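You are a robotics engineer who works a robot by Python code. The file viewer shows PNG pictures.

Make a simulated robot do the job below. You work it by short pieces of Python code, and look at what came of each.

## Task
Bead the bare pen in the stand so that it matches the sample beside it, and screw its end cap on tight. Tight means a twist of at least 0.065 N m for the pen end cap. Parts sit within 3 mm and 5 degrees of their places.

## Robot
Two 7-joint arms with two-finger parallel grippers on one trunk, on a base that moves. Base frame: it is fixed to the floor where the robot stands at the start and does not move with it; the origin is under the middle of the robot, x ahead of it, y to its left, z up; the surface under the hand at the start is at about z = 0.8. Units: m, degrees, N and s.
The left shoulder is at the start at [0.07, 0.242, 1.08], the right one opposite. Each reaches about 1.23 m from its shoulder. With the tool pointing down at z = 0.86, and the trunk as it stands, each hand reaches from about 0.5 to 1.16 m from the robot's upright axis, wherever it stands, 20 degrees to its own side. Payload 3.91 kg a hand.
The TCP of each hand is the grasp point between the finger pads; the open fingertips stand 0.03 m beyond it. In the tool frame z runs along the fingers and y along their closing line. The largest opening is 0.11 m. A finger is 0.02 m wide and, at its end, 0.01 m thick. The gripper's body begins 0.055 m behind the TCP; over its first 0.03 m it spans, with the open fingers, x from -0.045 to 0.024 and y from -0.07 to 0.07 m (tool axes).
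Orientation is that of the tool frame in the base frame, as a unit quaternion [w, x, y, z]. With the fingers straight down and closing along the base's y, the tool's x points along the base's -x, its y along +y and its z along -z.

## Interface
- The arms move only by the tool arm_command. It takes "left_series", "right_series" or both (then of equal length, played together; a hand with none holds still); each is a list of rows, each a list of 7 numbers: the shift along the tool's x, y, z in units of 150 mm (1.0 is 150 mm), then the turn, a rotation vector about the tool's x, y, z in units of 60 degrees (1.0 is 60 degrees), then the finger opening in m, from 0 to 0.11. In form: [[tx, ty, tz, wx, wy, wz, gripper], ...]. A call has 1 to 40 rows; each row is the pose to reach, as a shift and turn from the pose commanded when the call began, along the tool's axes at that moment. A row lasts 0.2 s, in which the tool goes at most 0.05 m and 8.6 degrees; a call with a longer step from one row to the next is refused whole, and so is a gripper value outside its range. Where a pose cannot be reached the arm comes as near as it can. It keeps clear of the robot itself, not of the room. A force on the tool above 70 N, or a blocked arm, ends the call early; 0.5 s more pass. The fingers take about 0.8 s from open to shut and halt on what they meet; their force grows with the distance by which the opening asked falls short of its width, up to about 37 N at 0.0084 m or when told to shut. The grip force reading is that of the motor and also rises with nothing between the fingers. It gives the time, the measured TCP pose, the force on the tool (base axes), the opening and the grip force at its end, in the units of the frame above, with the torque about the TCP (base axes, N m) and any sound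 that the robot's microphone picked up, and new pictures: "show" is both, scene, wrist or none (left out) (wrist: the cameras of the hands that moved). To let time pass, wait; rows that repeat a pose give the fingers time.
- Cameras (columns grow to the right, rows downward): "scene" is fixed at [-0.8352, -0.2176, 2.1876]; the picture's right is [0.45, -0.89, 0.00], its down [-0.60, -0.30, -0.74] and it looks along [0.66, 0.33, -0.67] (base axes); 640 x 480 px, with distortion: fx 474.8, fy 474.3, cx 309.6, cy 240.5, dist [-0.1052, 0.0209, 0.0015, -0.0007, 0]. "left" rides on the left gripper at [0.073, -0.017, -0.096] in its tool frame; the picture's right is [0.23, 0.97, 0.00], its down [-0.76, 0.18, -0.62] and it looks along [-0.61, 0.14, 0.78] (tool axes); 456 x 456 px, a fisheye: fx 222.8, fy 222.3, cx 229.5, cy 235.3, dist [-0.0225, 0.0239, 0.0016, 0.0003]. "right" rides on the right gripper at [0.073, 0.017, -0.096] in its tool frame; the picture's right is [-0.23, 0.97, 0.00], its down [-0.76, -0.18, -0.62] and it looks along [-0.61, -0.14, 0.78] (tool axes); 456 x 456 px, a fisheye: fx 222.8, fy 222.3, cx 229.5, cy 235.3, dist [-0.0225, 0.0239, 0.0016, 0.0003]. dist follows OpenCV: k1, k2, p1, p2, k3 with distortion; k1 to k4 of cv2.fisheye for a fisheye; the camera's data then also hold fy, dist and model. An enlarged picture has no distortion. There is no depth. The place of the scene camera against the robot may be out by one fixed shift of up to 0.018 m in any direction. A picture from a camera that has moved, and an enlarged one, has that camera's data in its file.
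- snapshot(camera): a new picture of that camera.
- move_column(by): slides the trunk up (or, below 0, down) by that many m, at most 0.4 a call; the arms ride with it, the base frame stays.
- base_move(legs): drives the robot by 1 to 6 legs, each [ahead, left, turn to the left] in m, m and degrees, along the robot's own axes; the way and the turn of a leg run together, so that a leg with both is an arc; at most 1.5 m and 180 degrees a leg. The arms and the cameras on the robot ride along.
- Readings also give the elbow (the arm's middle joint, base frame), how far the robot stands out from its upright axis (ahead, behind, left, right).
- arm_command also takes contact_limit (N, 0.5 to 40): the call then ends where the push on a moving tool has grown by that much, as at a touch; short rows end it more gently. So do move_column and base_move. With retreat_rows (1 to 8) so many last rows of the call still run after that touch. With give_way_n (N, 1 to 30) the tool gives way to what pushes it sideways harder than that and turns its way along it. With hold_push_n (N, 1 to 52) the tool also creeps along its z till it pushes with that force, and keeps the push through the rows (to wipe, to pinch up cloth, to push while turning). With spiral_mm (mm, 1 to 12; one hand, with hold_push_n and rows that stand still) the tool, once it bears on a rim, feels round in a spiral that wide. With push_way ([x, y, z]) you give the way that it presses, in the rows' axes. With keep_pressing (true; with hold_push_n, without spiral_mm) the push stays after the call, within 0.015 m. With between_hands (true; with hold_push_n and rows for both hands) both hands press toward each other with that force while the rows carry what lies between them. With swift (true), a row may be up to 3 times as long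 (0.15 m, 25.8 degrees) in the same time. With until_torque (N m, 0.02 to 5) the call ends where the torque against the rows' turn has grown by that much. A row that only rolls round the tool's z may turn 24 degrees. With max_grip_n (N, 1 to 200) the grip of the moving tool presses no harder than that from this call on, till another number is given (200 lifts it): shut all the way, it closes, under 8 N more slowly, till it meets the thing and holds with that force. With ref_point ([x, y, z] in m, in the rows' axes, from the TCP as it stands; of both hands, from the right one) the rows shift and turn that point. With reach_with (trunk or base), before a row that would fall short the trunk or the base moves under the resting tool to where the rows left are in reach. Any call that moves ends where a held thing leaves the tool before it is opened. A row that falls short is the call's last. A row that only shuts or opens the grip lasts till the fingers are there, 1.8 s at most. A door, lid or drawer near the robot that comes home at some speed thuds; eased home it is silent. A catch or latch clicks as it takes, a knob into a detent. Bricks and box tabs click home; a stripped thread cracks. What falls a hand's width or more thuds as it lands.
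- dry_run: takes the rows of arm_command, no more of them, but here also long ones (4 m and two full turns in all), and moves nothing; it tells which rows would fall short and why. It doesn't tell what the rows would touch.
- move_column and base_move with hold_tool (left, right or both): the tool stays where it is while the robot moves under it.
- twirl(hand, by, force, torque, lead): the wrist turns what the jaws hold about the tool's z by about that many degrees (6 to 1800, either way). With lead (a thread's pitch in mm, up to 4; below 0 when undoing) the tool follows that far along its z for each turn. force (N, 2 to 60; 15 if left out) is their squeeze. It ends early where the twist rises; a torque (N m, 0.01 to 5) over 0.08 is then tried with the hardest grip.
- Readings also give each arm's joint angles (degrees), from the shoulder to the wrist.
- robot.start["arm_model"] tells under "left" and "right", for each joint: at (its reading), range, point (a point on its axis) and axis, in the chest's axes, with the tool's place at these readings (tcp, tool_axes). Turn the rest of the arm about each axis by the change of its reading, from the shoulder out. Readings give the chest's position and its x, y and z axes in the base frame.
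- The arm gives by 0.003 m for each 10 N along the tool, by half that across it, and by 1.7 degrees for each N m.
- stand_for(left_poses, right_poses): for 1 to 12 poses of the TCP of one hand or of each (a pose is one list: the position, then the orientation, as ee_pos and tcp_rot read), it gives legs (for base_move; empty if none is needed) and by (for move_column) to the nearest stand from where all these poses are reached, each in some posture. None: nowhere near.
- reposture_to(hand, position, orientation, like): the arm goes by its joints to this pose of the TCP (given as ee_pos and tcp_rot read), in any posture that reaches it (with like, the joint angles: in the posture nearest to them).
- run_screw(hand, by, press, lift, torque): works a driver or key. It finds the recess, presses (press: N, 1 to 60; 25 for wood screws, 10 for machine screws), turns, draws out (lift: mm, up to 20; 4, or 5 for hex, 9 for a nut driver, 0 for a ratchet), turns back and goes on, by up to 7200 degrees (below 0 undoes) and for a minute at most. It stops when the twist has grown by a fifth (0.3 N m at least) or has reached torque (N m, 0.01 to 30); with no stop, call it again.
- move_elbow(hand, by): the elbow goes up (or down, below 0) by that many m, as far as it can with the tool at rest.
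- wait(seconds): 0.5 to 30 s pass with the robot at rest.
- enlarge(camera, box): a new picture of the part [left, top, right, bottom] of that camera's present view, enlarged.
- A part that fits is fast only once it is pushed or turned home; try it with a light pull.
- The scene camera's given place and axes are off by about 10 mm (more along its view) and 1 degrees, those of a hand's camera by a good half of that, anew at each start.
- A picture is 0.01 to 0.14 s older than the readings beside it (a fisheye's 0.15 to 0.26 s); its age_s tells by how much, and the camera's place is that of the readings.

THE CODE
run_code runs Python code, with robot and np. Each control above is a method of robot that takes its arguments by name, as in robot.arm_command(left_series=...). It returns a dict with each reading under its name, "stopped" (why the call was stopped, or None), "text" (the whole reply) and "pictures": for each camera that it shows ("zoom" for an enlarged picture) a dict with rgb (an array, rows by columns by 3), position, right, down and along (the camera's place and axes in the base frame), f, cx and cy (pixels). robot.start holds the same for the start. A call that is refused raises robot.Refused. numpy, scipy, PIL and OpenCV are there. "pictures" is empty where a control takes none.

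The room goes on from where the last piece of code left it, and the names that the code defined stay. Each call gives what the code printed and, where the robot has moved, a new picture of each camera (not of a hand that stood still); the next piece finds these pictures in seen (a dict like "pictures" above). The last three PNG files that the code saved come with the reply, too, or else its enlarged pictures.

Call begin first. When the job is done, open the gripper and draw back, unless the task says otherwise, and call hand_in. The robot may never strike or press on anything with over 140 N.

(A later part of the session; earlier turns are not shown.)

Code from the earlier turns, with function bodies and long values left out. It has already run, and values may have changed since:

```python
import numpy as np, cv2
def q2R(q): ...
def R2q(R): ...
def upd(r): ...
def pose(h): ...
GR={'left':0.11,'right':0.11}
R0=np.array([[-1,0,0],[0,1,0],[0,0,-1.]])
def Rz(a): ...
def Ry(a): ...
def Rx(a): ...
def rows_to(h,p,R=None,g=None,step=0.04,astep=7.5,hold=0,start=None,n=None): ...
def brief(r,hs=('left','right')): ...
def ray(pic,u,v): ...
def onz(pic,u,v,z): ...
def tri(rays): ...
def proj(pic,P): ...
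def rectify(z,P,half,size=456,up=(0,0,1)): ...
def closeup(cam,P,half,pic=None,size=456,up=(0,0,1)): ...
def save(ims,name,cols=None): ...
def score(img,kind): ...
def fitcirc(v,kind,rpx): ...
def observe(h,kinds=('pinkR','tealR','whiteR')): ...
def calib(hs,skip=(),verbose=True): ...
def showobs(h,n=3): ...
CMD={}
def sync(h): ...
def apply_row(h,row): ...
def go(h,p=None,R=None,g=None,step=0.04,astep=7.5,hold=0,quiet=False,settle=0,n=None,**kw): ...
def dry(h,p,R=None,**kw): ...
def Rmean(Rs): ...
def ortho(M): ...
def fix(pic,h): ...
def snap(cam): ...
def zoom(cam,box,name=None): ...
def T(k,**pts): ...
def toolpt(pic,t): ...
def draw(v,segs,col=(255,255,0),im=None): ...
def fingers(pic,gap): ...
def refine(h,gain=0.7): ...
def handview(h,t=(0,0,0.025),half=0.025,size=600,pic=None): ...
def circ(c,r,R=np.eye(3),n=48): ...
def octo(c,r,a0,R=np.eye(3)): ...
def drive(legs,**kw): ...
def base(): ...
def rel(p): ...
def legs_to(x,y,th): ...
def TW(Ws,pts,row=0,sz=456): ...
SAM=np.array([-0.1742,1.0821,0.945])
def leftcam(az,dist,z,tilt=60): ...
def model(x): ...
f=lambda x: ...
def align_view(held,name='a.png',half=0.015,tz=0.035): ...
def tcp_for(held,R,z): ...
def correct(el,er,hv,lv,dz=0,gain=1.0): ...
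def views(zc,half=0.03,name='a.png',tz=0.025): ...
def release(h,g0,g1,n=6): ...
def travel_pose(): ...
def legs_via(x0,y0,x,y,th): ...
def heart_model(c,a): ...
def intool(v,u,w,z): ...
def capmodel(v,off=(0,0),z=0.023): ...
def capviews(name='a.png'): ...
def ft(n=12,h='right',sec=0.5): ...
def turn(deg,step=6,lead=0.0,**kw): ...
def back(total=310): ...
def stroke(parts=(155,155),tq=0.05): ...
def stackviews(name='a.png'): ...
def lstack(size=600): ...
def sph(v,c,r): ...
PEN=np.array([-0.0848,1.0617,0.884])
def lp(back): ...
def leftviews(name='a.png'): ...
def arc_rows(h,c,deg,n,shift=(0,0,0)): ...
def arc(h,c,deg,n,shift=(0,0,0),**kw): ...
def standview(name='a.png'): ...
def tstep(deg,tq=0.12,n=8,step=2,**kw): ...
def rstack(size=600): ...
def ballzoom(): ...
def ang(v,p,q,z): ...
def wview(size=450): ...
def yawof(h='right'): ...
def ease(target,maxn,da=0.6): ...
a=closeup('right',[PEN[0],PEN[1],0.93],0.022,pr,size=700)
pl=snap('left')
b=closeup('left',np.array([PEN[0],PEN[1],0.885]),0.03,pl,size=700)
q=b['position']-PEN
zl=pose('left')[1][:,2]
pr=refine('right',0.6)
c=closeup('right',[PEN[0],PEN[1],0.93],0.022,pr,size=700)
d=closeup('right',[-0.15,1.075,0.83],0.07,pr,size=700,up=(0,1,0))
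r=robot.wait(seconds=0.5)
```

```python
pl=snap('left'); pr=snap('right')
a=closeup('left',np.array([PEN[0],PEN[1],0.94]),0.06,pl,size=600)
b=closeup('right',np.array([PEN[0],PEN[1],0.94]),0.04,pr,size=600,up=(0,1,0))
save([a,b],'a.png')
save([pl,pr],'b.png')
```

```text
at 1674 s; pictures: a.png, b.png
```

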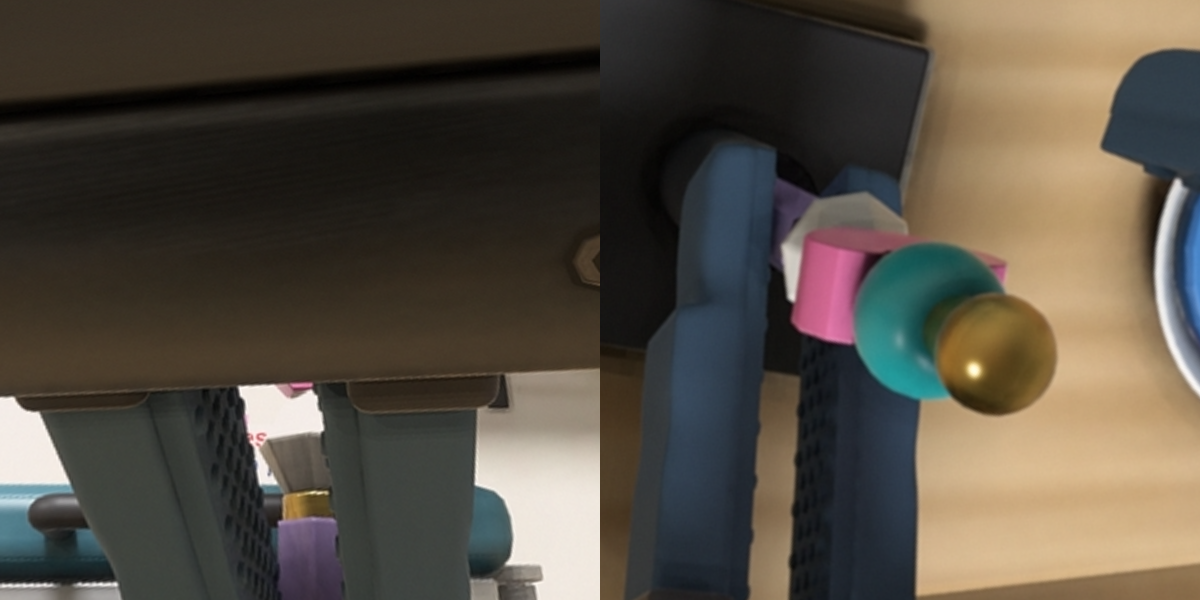

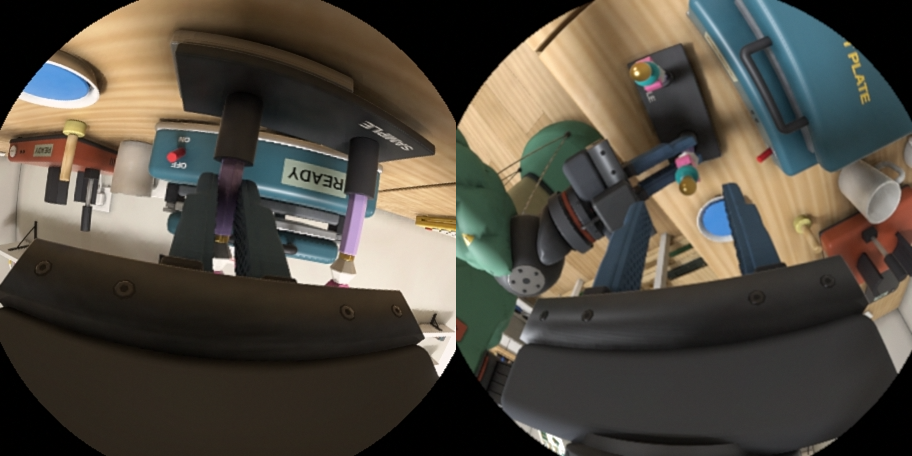

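```python
print(CMD['right'][0], yawof())
R=Rz(-99.4)@R0
go('right',[-0.0848,1.0617,1.03],R,g=0.036,quiet=True)
refine('right')
go('right',[-0.0848,1.0617,1.012],R,quiet=True,contact_limit=4)
pr=refine('right')
print(pose('right')[0],yawof())
v=handview('right',t=(0,0,0.05),half=0.035,size=700)
save([v],'a.png')
```

```text
[-0.085   1.061   1.0293] -20.281693861690766
  refine d(mm) [-0.6 -0.3 -0.4] deg [-0.34 -0.18 -0.32]
  refine d(mm) [ 0.4 -0.9  0.2] deg [ 0.03  0.03 -0.16]
[-0.0845  1.0601  1.0131] -99.655153159911
at 1678 s; pictures: scene, right, a.png
```

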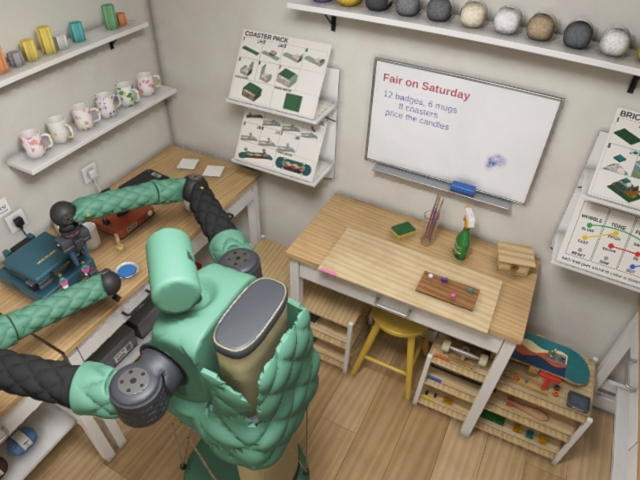

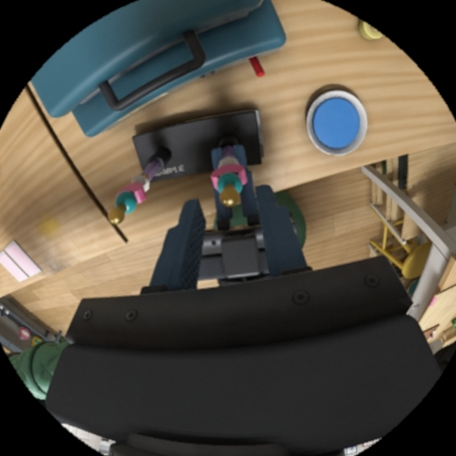

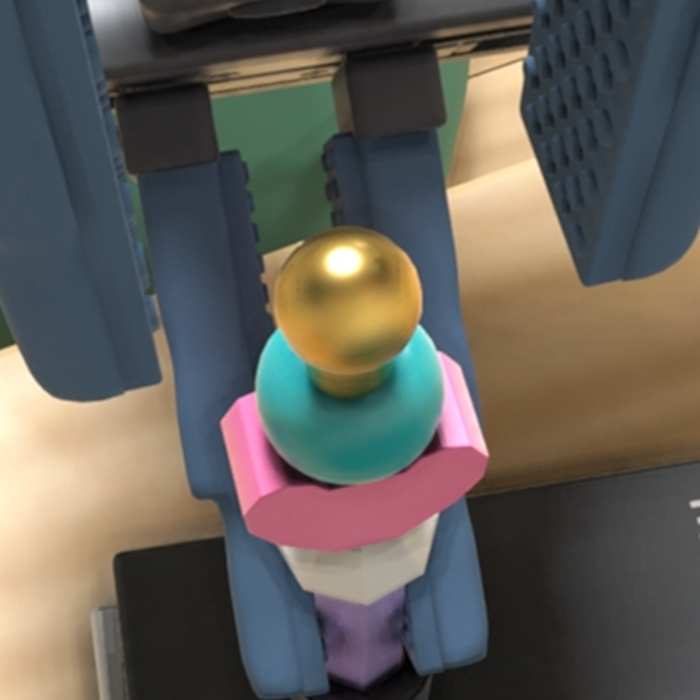

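```python
r=go('right',[-0.0848,1.0617,0.963],R,contact_limit=3,step=0.01)
if not r['stopped']:
    refine('right'); print(pose('right')[0],yawof())
    r=go('right',[-0.0848,1.0617,0.963],R,contact_limit=3,quiet=True)
    GR['right']=0.0
    r=upd(robot.arm_command(right_series=[[0,0,0,0,0,0,0.0]]*2,max_grip_n=15)); brief(r)
    ft(4)
    v=handview('right',t=(0,0,0.015),half=0.03,size=700); save([v],'a.png')
```

```text
right [-0.0845, 1.0609, 0.9624] [0.0, 0.761, 0.649, -0.001] F [-0.5, -0.1, -0.3] T [0.01, 0.01, -0.01] gap 0.0359 gf 0.2 J [84.0, 42.0, -76.4, 112.3, -91.1, 100.4, 79.7]
  > right joints allow a turn about the tool's z of: [90.0, -250.0]
  refine d(mm) [ 0.4 -0.3 -0.1] deg [-0.09  0.05  0.34]
[-0.0845  1.0609  0.9624] -99.08318002572618
left [-0.0895, 1.0443, 0.894] [0.391, -0.537, 0.68, 0.311] F [-2.1, -0.4, -0.2] T [0.09, -0.07, 0.07] gap 0.0109 gf 23.0 J [91.1, 20.6, -104.4, 121.8, 21.9, -81.9, 99.4]
right [-0.0848, 1.0616, 0.9629] [-0.001, 0.764, 0.645, 0.004] F [2.9, 0.1, 0.9] T [-0.05, -0.1, -0.03] gap 0.0264 gf 13.6 J [84.1, 41.9, -76.5, 112.4, -91.4, 100.5, 80.3]
  > right joints allow a turn about the tool's z of: [90.0, -250.0]
F [ 2.68  0.6  -0.28] T [-0.015 -0.105 -0.02 ] +- [0.0115 0.0125 0.0106]
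at 1684 s; pictures: scene, right, a.png
```

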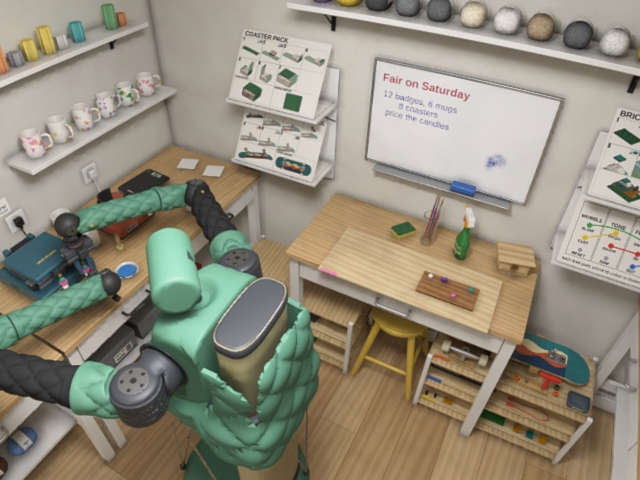

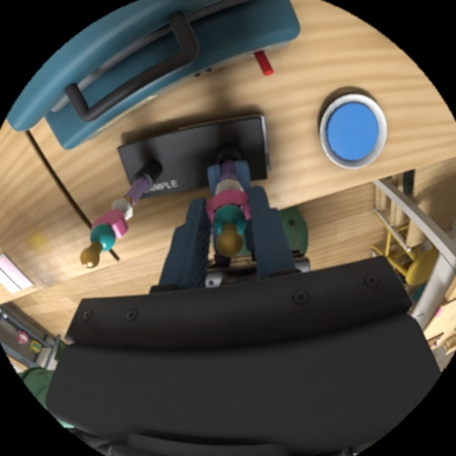

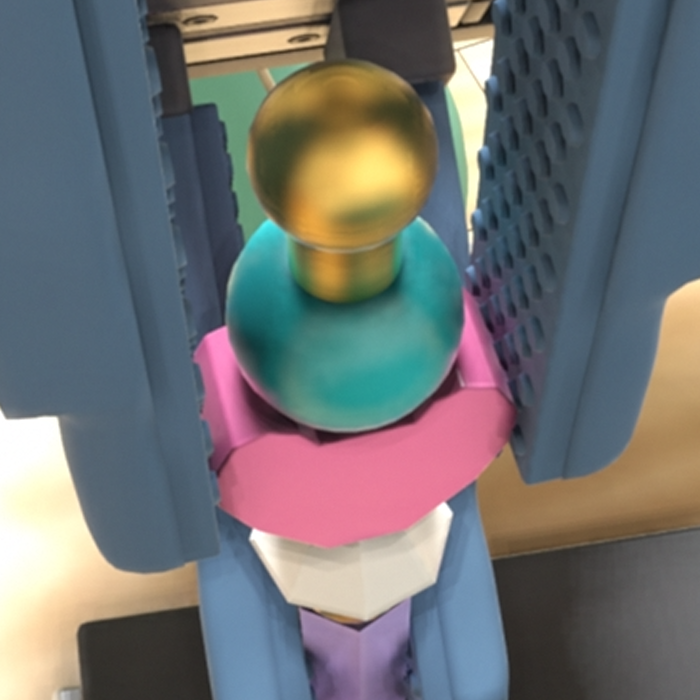

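```python
sync('right'); print(yawof())
ease(-102.0,5)
release('right',0.028,0.036)
sync('right')
p,R=CMD['right']
r=go('right',[p[0],p[1],1.03],R,contact_limit=4,step=0.01)
pr=snap('right')
v=standview('a.png')
a=closeup('right',np.array([PEN[0],PEN[1],0.94]),0.025,pr,size=600,up=(0,1,0))
b=closeup('right',np.array([SAM[0],SAM[1],0.94]),0.035,pr,size=600,up=(0,1,0))
save([b,a],'b.png')
```

```text
-99.65498600447971
[(-100.0, 0.1, 0.03), (-100.6, 0.13, -0.0), (-101.3, 0.1, 0.04), (-101.6, 0.13, 0.05), (-102.0, 0.11, 0.0)]
left [-0.089, 1.0445, 0.8939] [0.388, -0.537, 0.682, 0.311] F [0.9, 0.7, -0.5] T [-0.01, 0.04, -0.02] gap 0.0109 gf 23.3 J [91.2, 20.5, -104.4, 121.7, 22.2, -81.8, 99.2]
right [-0.0859, 1.0616, 0.9641] [-0.001, 0.777, 0.629, 0.001] F [-2.1, -0.2, -0.6] T [0.04, 0.05, 0.0] gap 0.0264 gf 13.2 J [84.0, 42.0, -76.3, 112.3, -91.2, 100.4, 82.7]
right [-0.0867, 1.0618, 0.9636] [0.001, 0.779, 0.626, 0.001] F [-0.1, 1.0, 0.7] T [0.0, 0.0, 0.0] gap 0.0359 gf 0.0 J [84.0, 41.9, -76.4, 112.2, -91.3, 100.6, 83.0]
  > right joints allow a turn about the tool's z of: [90.0, -250.0]
right [-0.085, 1.0631, 1.0302] [0.001, 0.779, 0.626, 0.001] F [0.8, -1.0, -0.2] T [0.0, -0.04, -0.03] gap 0.0359 gf 0.0 J [87.9, 41.0, -73.7, 110.9, -86.9, 104.6, 83.4]
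  > right joints allow a turn about the tool's z of: [90.0, -250.0]
at 1699 s; pictures: scene, right, a.png, b.png
```

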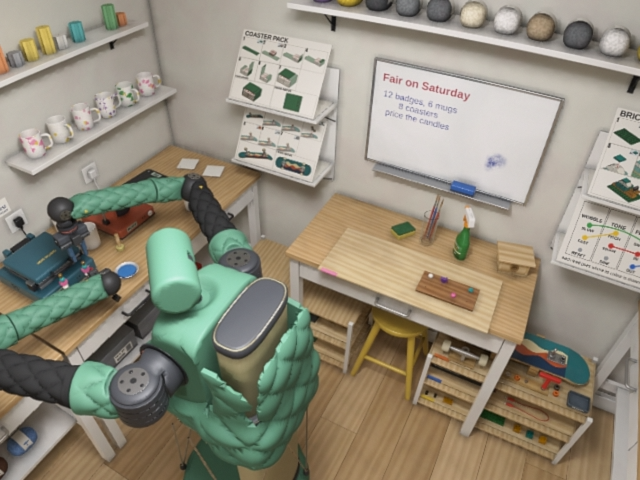

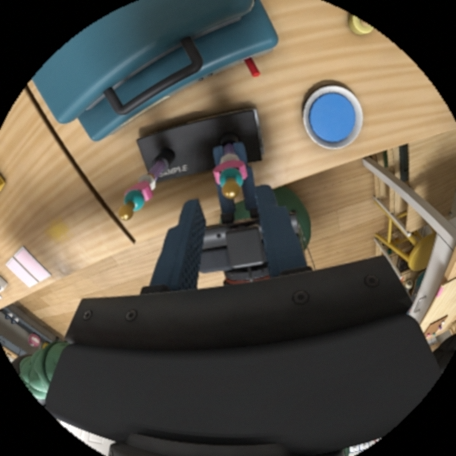

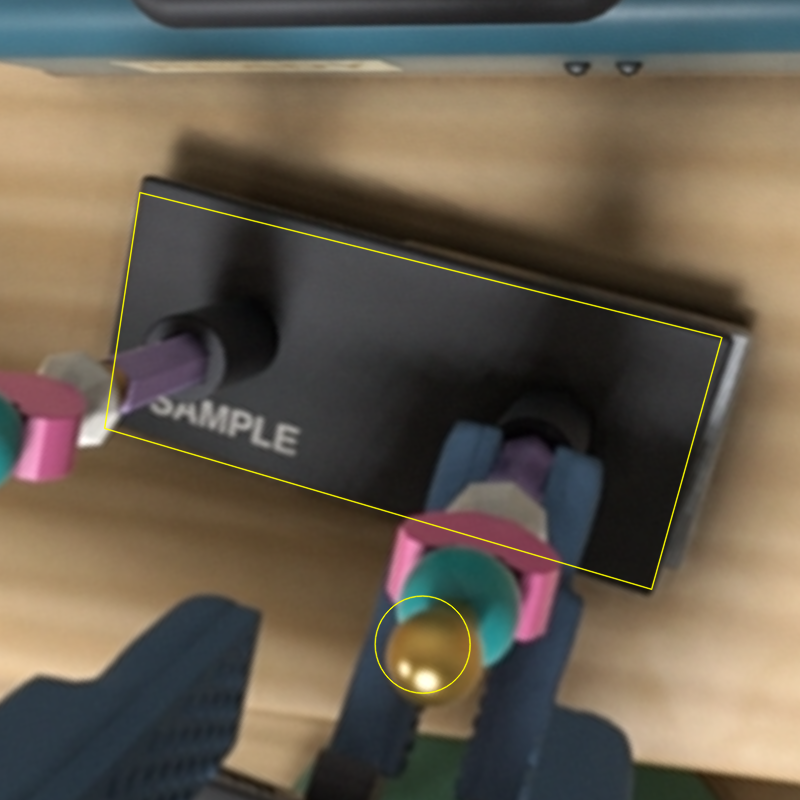

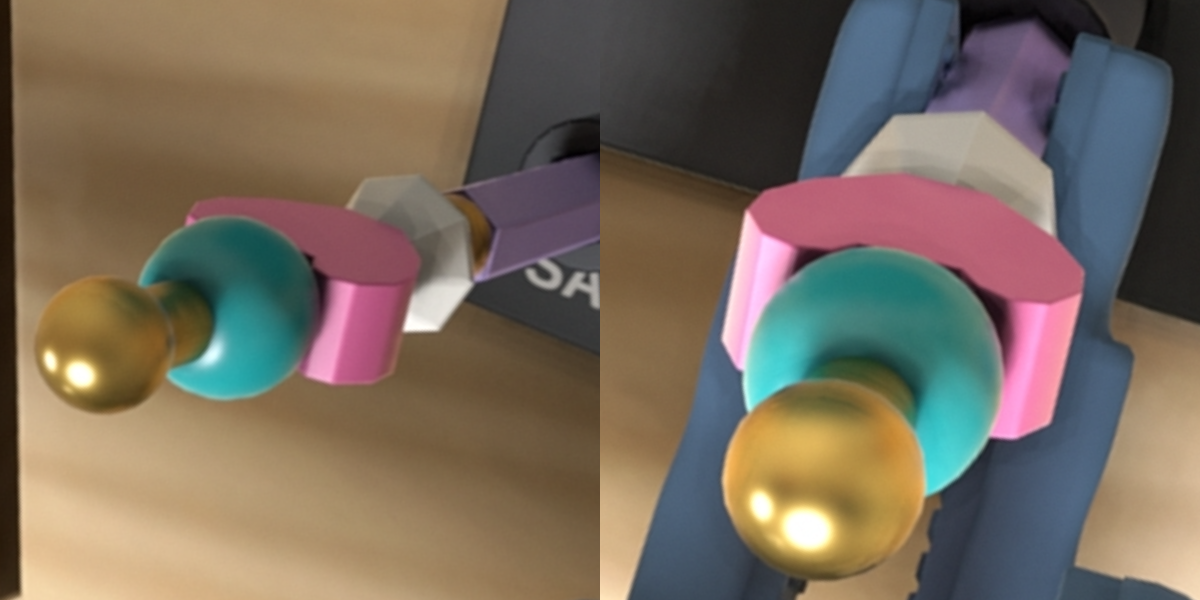

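```python
release('left',0.012,0.035)
sync('left')
p,R=CMD['left']; print(p,R[:,2].round(2))
r=go('left',p-R[:,2]*0.05,R,contact_limit=3,step=0.01)
if not r['stopped']:
    r=go('left',p-R[:,2]*0.11,R,contact_limit=4,step=0.015)
v=standview('a.png')
pl=snap('left')
a=closeup('left',np.array([-0.125,1.07,0.89]),0.1,pl,size=800)
save([a],'b.png')
```

```text
left [-0.0887, 1.0444, 0.8937] [0.389, -0.537, 0.682, 0.31] F [-0.8, -0.4, -0.5] T [0.0, -0.04, 0.03] gap 0.035 gf 0.1 J [91.0, 20.5, -104.3, 121.7, 22.2, -81.8, 99.2]
  > left joints allow a turn about the tool's z of: [320.0, -150.0]
[-0.0887  1.0444  0.8937] [ 0.2   0.84 -0.51]
left [-0.1009, 1.0031, 0.9176] [0.389, -0.537, 0.681, 0.31] F [0.1, 0.2, 0.9] T [-0.02, -0.01, 0.01] gap 0.035 gf 0.1 J [91.6, 21.6, -102.4, 127.6, 23.6, -86.7, 99.6]
  > left joints allow a turn about the tool's z of: [170.0, -150.0]
left [-0.112, 0.9527, 0.9477] [0.389, -0.537, 0.682, 0.309] F [-0.8, 0.3, -0.3] T [-0.01, 0.05, -0.01] gap 0.035 gf 0.0 J [94.2, 21.5, -101.2, 133.8, 26.8, -92.1, 102.0]
  > left joints allow a turn about the tool's z of: [180.0, -150.0]
at 1706 s; pictures: scene, left, a.png, b.png
```

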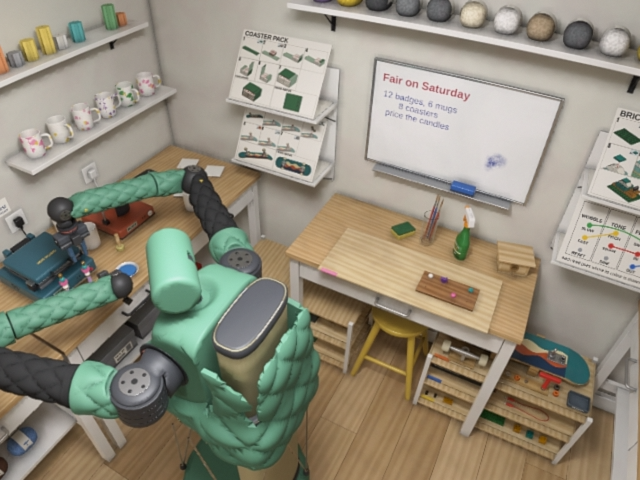

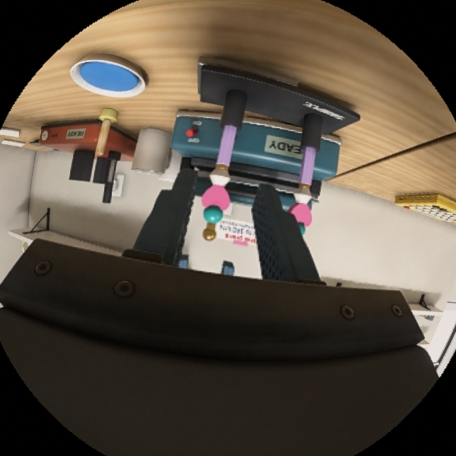

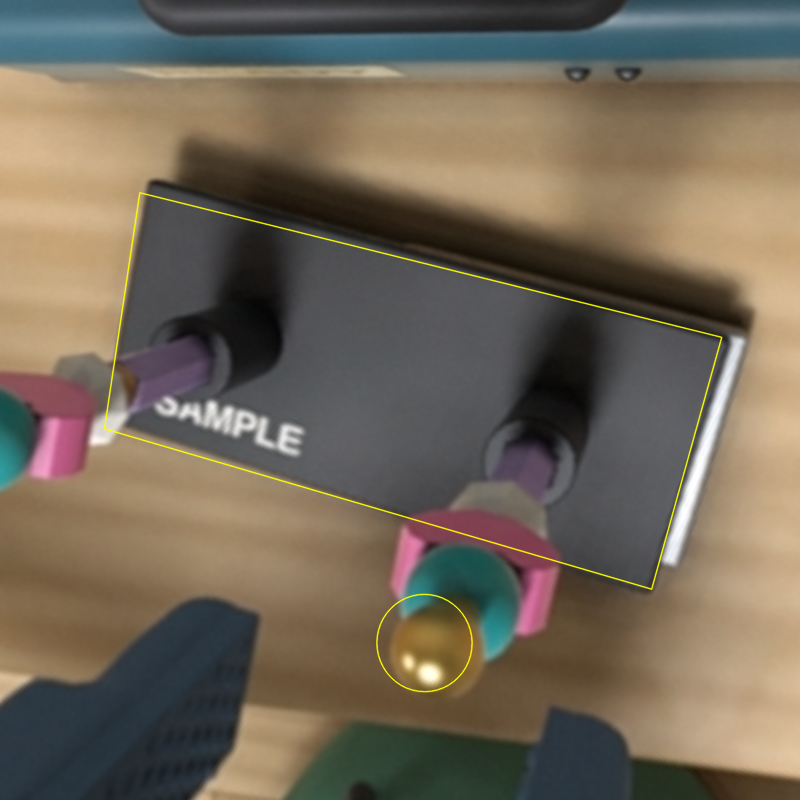

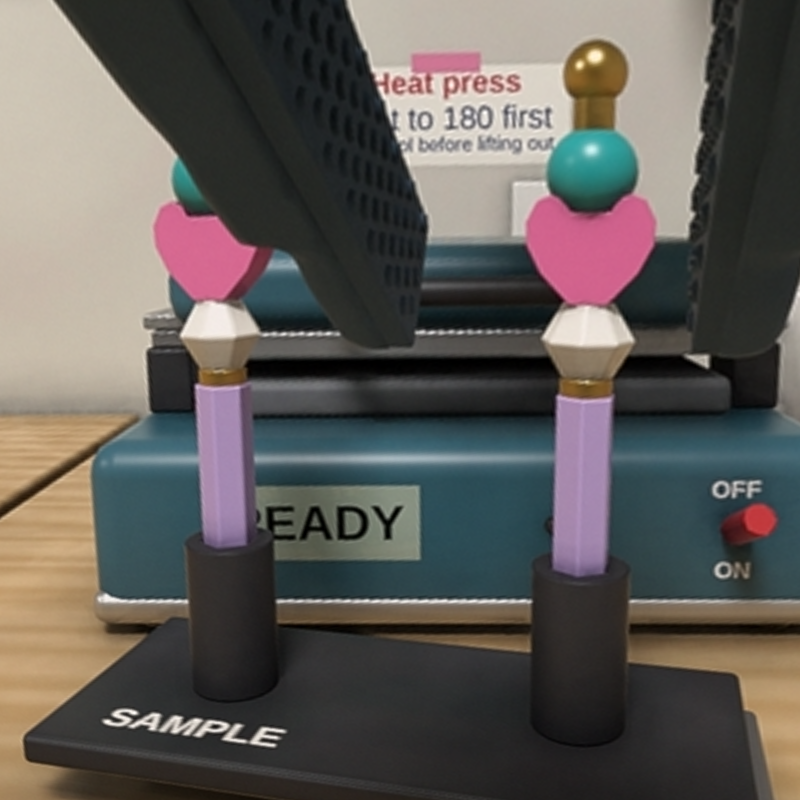

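```python
sync('right'); p,R=CMD['right']
go('right',[p[0]+0.01,p[1]-0.02,1.10],R,quiet=True)
go('right',None,R,g=0.11,quiet=True,hold=3)
p,R=CMD['left']
go('left',p+np.array([-0.045,0.0,0.02]),R,g=0.11,quiet=True,hold=3,contact_limit=5)
upd(robot.wait(seconds=3))
pl=snap('left')
mid=np.array([(PEN[0]+SAM[0])/2,(PEN[1]+SAM[1])/2,0.895])
a=closeup('left',mid,0.095,pl,size=900)
save([a],'a.png')
s=closeup('left',np.array([SAM[0],SAM[1],0.932]),0.05,pl,size=600)
m=closeup('left',np.array([PEN[0],PEN[1],0.932]),0.05,pl,size=600)
save([s,m],'b.png')
print(np.linalg.norm(np.array(pl['position'])[:2]-PEN[:2]),np.linalg.norm(np.array(pl['position'])[:2]-np.array(SAM)[:2]),pl['position'])
```

```text
0.24288137901673001 0.24894291380439085 [-0.1673  0.8333  0.955 ]
at 1716 s; pictures: scene, right, left, a.png, b.png
```

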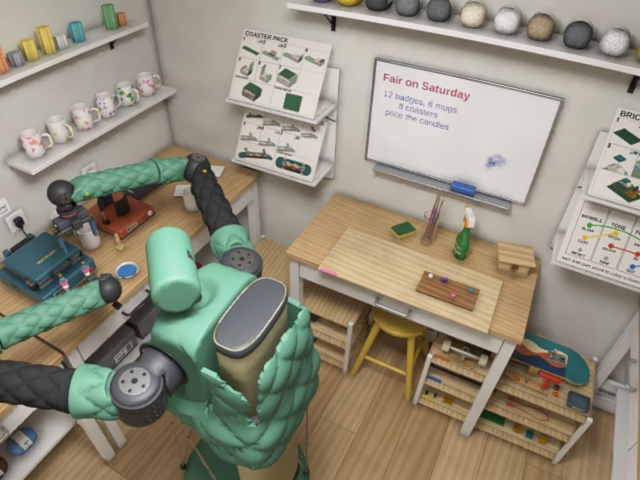

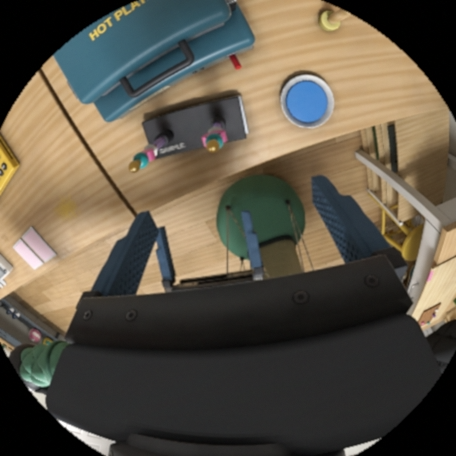

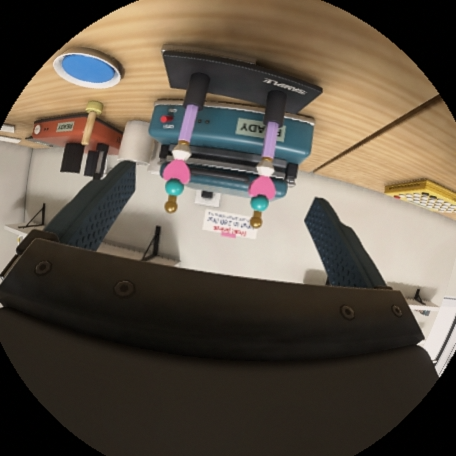

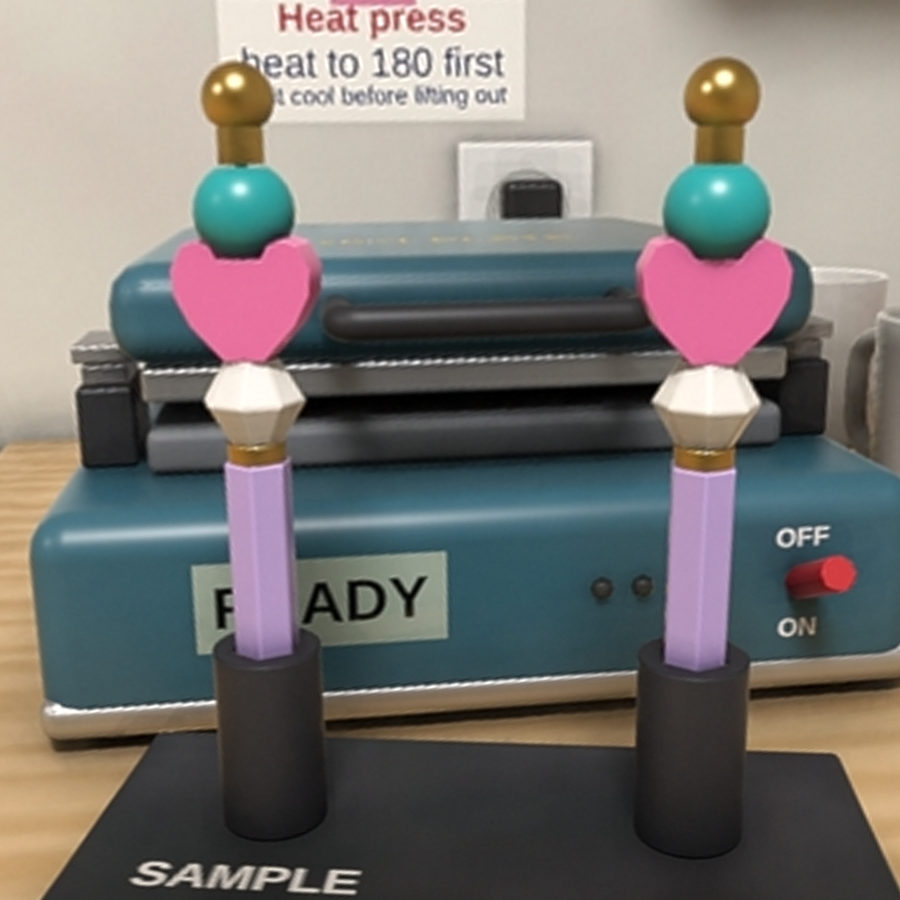

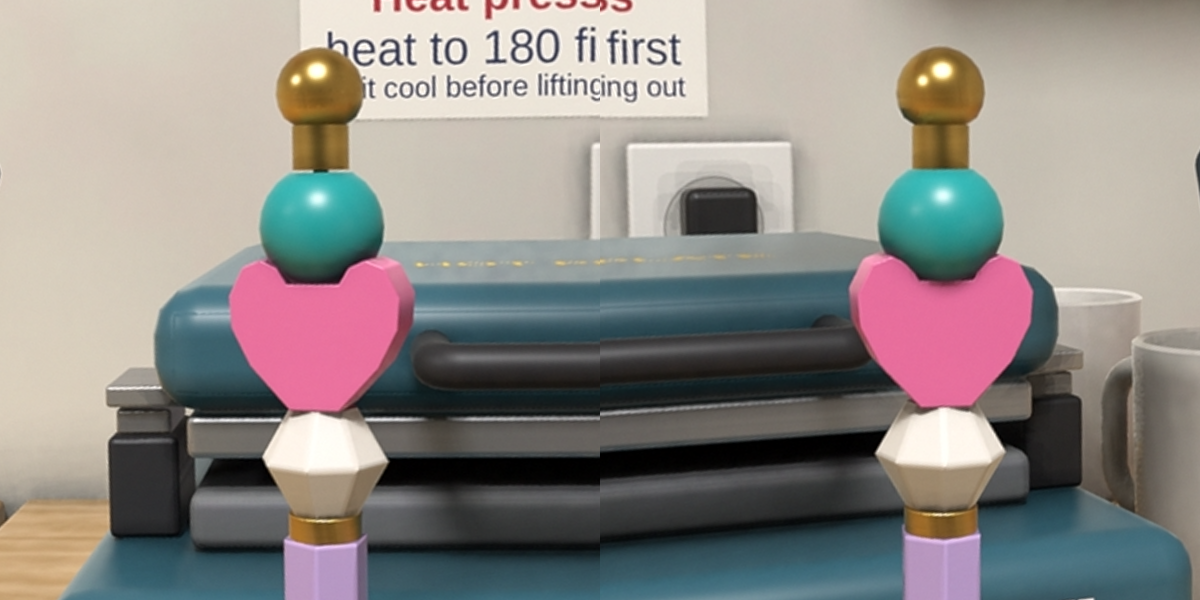

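```python
sync('left'); sync('right')
p,R=CMD['left']
go('left',p+np.array([-0.10,-0.04,0.10]),R,contact_limit=8)
p,R=CMD['right']
go('right',np.array([0.02,0.96,1.15]),R,contact_limit=8)
r=upd(robot.wait(seconds=5)); print(r['text'])
pl=snap('left'); pr=snap('right')
a=closeup('right',np.array([-0.125,1.07,0.88]),0.12,pr,size=600)
b=closeup('left',np.array([-0.125,1.07,0.89]),0.11,pl,size=600)
save([a,b],'a.png')
z=zoom('scene',[400,255,500,330],'b.png')
```

```text
(resync)
left [-0.227, 0.9244, 1.0373] [0.388, -0.537, 0.682, 0.309] F [-0.2, 0.7, -0.4] T [-0.01, 0.01, 0.01] gap 0.1101 gf 0.1 J [100.5, 37.0, -96.2, 144.7, 35.0, -89.0, 96.7]
  > left hand out of reach, approached as far as the arm can: row 3 (row 3: joint 4 at its end (1 is at the shoulder); short by 0.008 m and 0.0 degrees)
  > left joints allow a turn about the tool's z of: [320.0, -160.0]
right [0.0203, 0.96, 1.1508] [0.0, 0.779, 0.627, 0.0] F [-0.1, -0.1, -0.5] T [0.01, 0.0, 0.03] gap 0.1097 gf 0.0 J [102.4, 55.4, -76.3, 121.3, -71.5, 106.3, 82.8]
  > right joints allow a turn about the tool's z of: [90.0, -250.0]
clock: 1731.0
left_ee_pos: [-0.2271, 0.9245, 1.0376]
left_tcp_rot: [0.388, -0.537, 0.682, 0.31]
left_ft_force: [0.8, 0.6, 0.4]
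left_mean force: [0.02, -0.09, 0.11]
left_ft_torque: [0.0, 0.01, 0.0]
left_finger_gap: 0.1101
left_finger_force: 0.2
left_joint angles: [100.4, 37.1, -96.2, 144.6, 35.0, -88.9, 96.6]
left_elbow: [-0.7518, 0.8566, 1.1957]
right_ee_pos: [0.0199, 0.9597, 1.1509]
right_tcp_rot: [0.0, 0.779, 0.627, 0.0]
right_ft_force: [-1.3, 0.4, -0.2]
right_mean force: [0.05, 0.0, -0.03]
right_ft_torque: [-0.04, -0.04, -0.01]
right_finger_gap: 0.1097
right_finger_force: 0.1
right_joint angles: [102.4, 55.3, -76.3, 121.3, -71.4, 106.3, 82.9]
right_elbow: [0.4564, 0.7576, 1.1952]
trunk travel left (down, up): [-0.559, 0.381]
robot x, y, heading: [-0.2059, 0.3492, 90.7]
stands out: [0.702, 0.27, 0.619, 0.754]
chest position: [-0.2027, 0.3565, 1.1145]
chest axes: [[-0.0182, 0.9998, -0.0086], [-0.9998, -0.0181, 0.0013], [0.0011, 0.0086, 1.0]]
at 1731 s; pictures: scene, right, left, a.png, b.png
```

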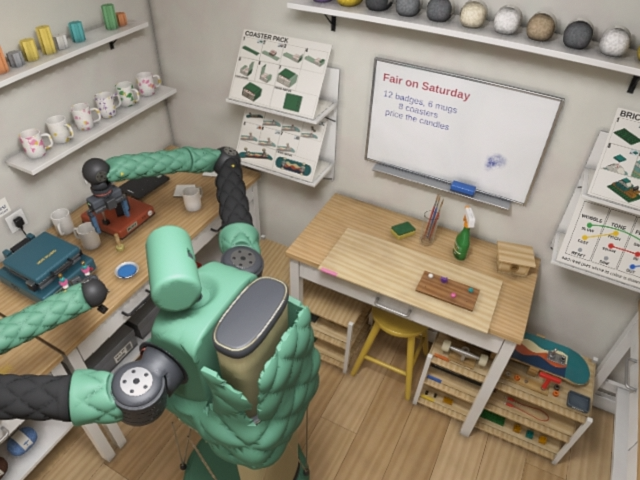

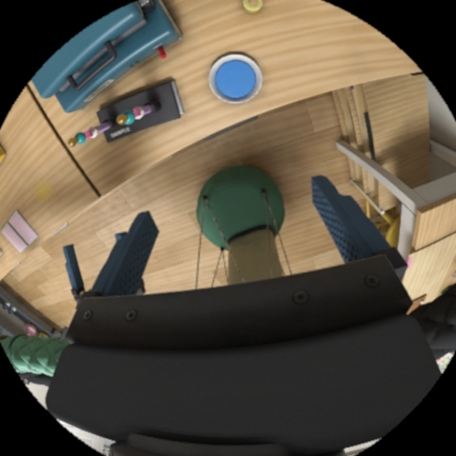

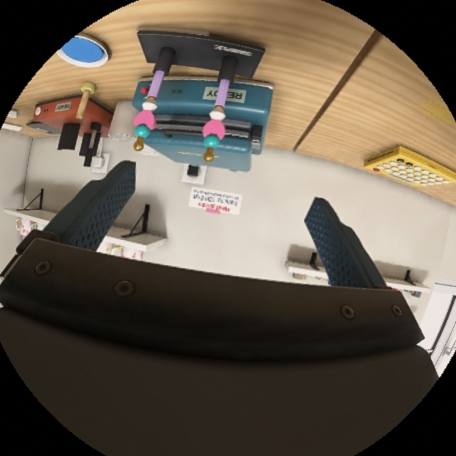

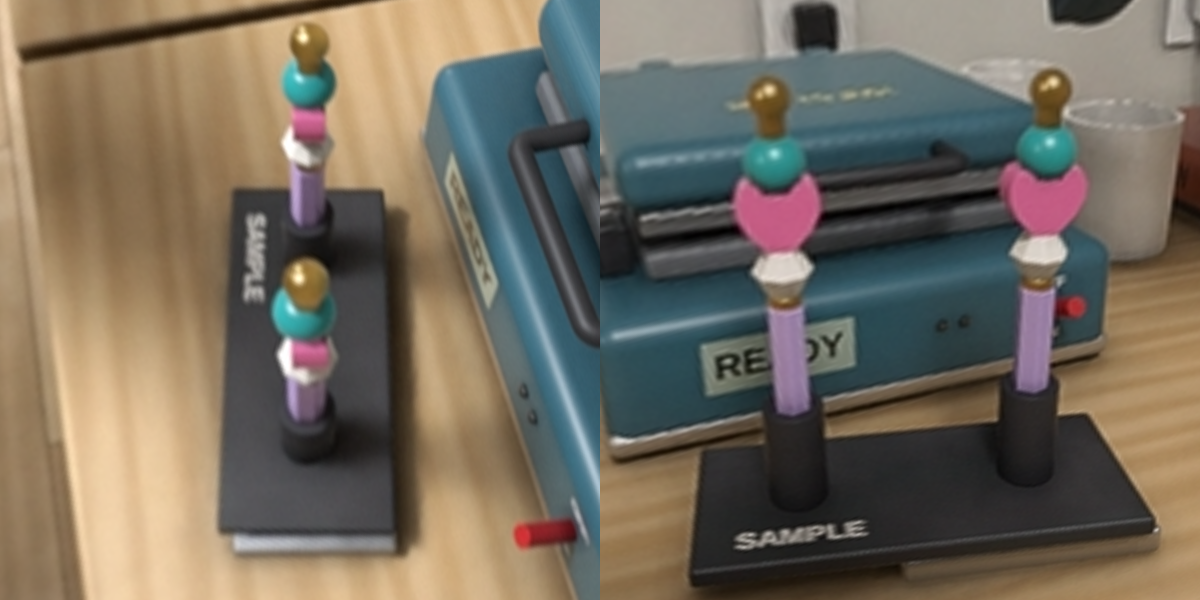

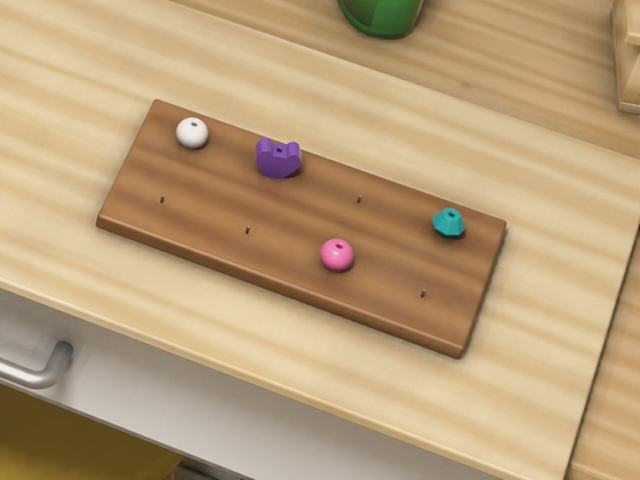

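Request:
hand_in()

```text
Handed in.
```

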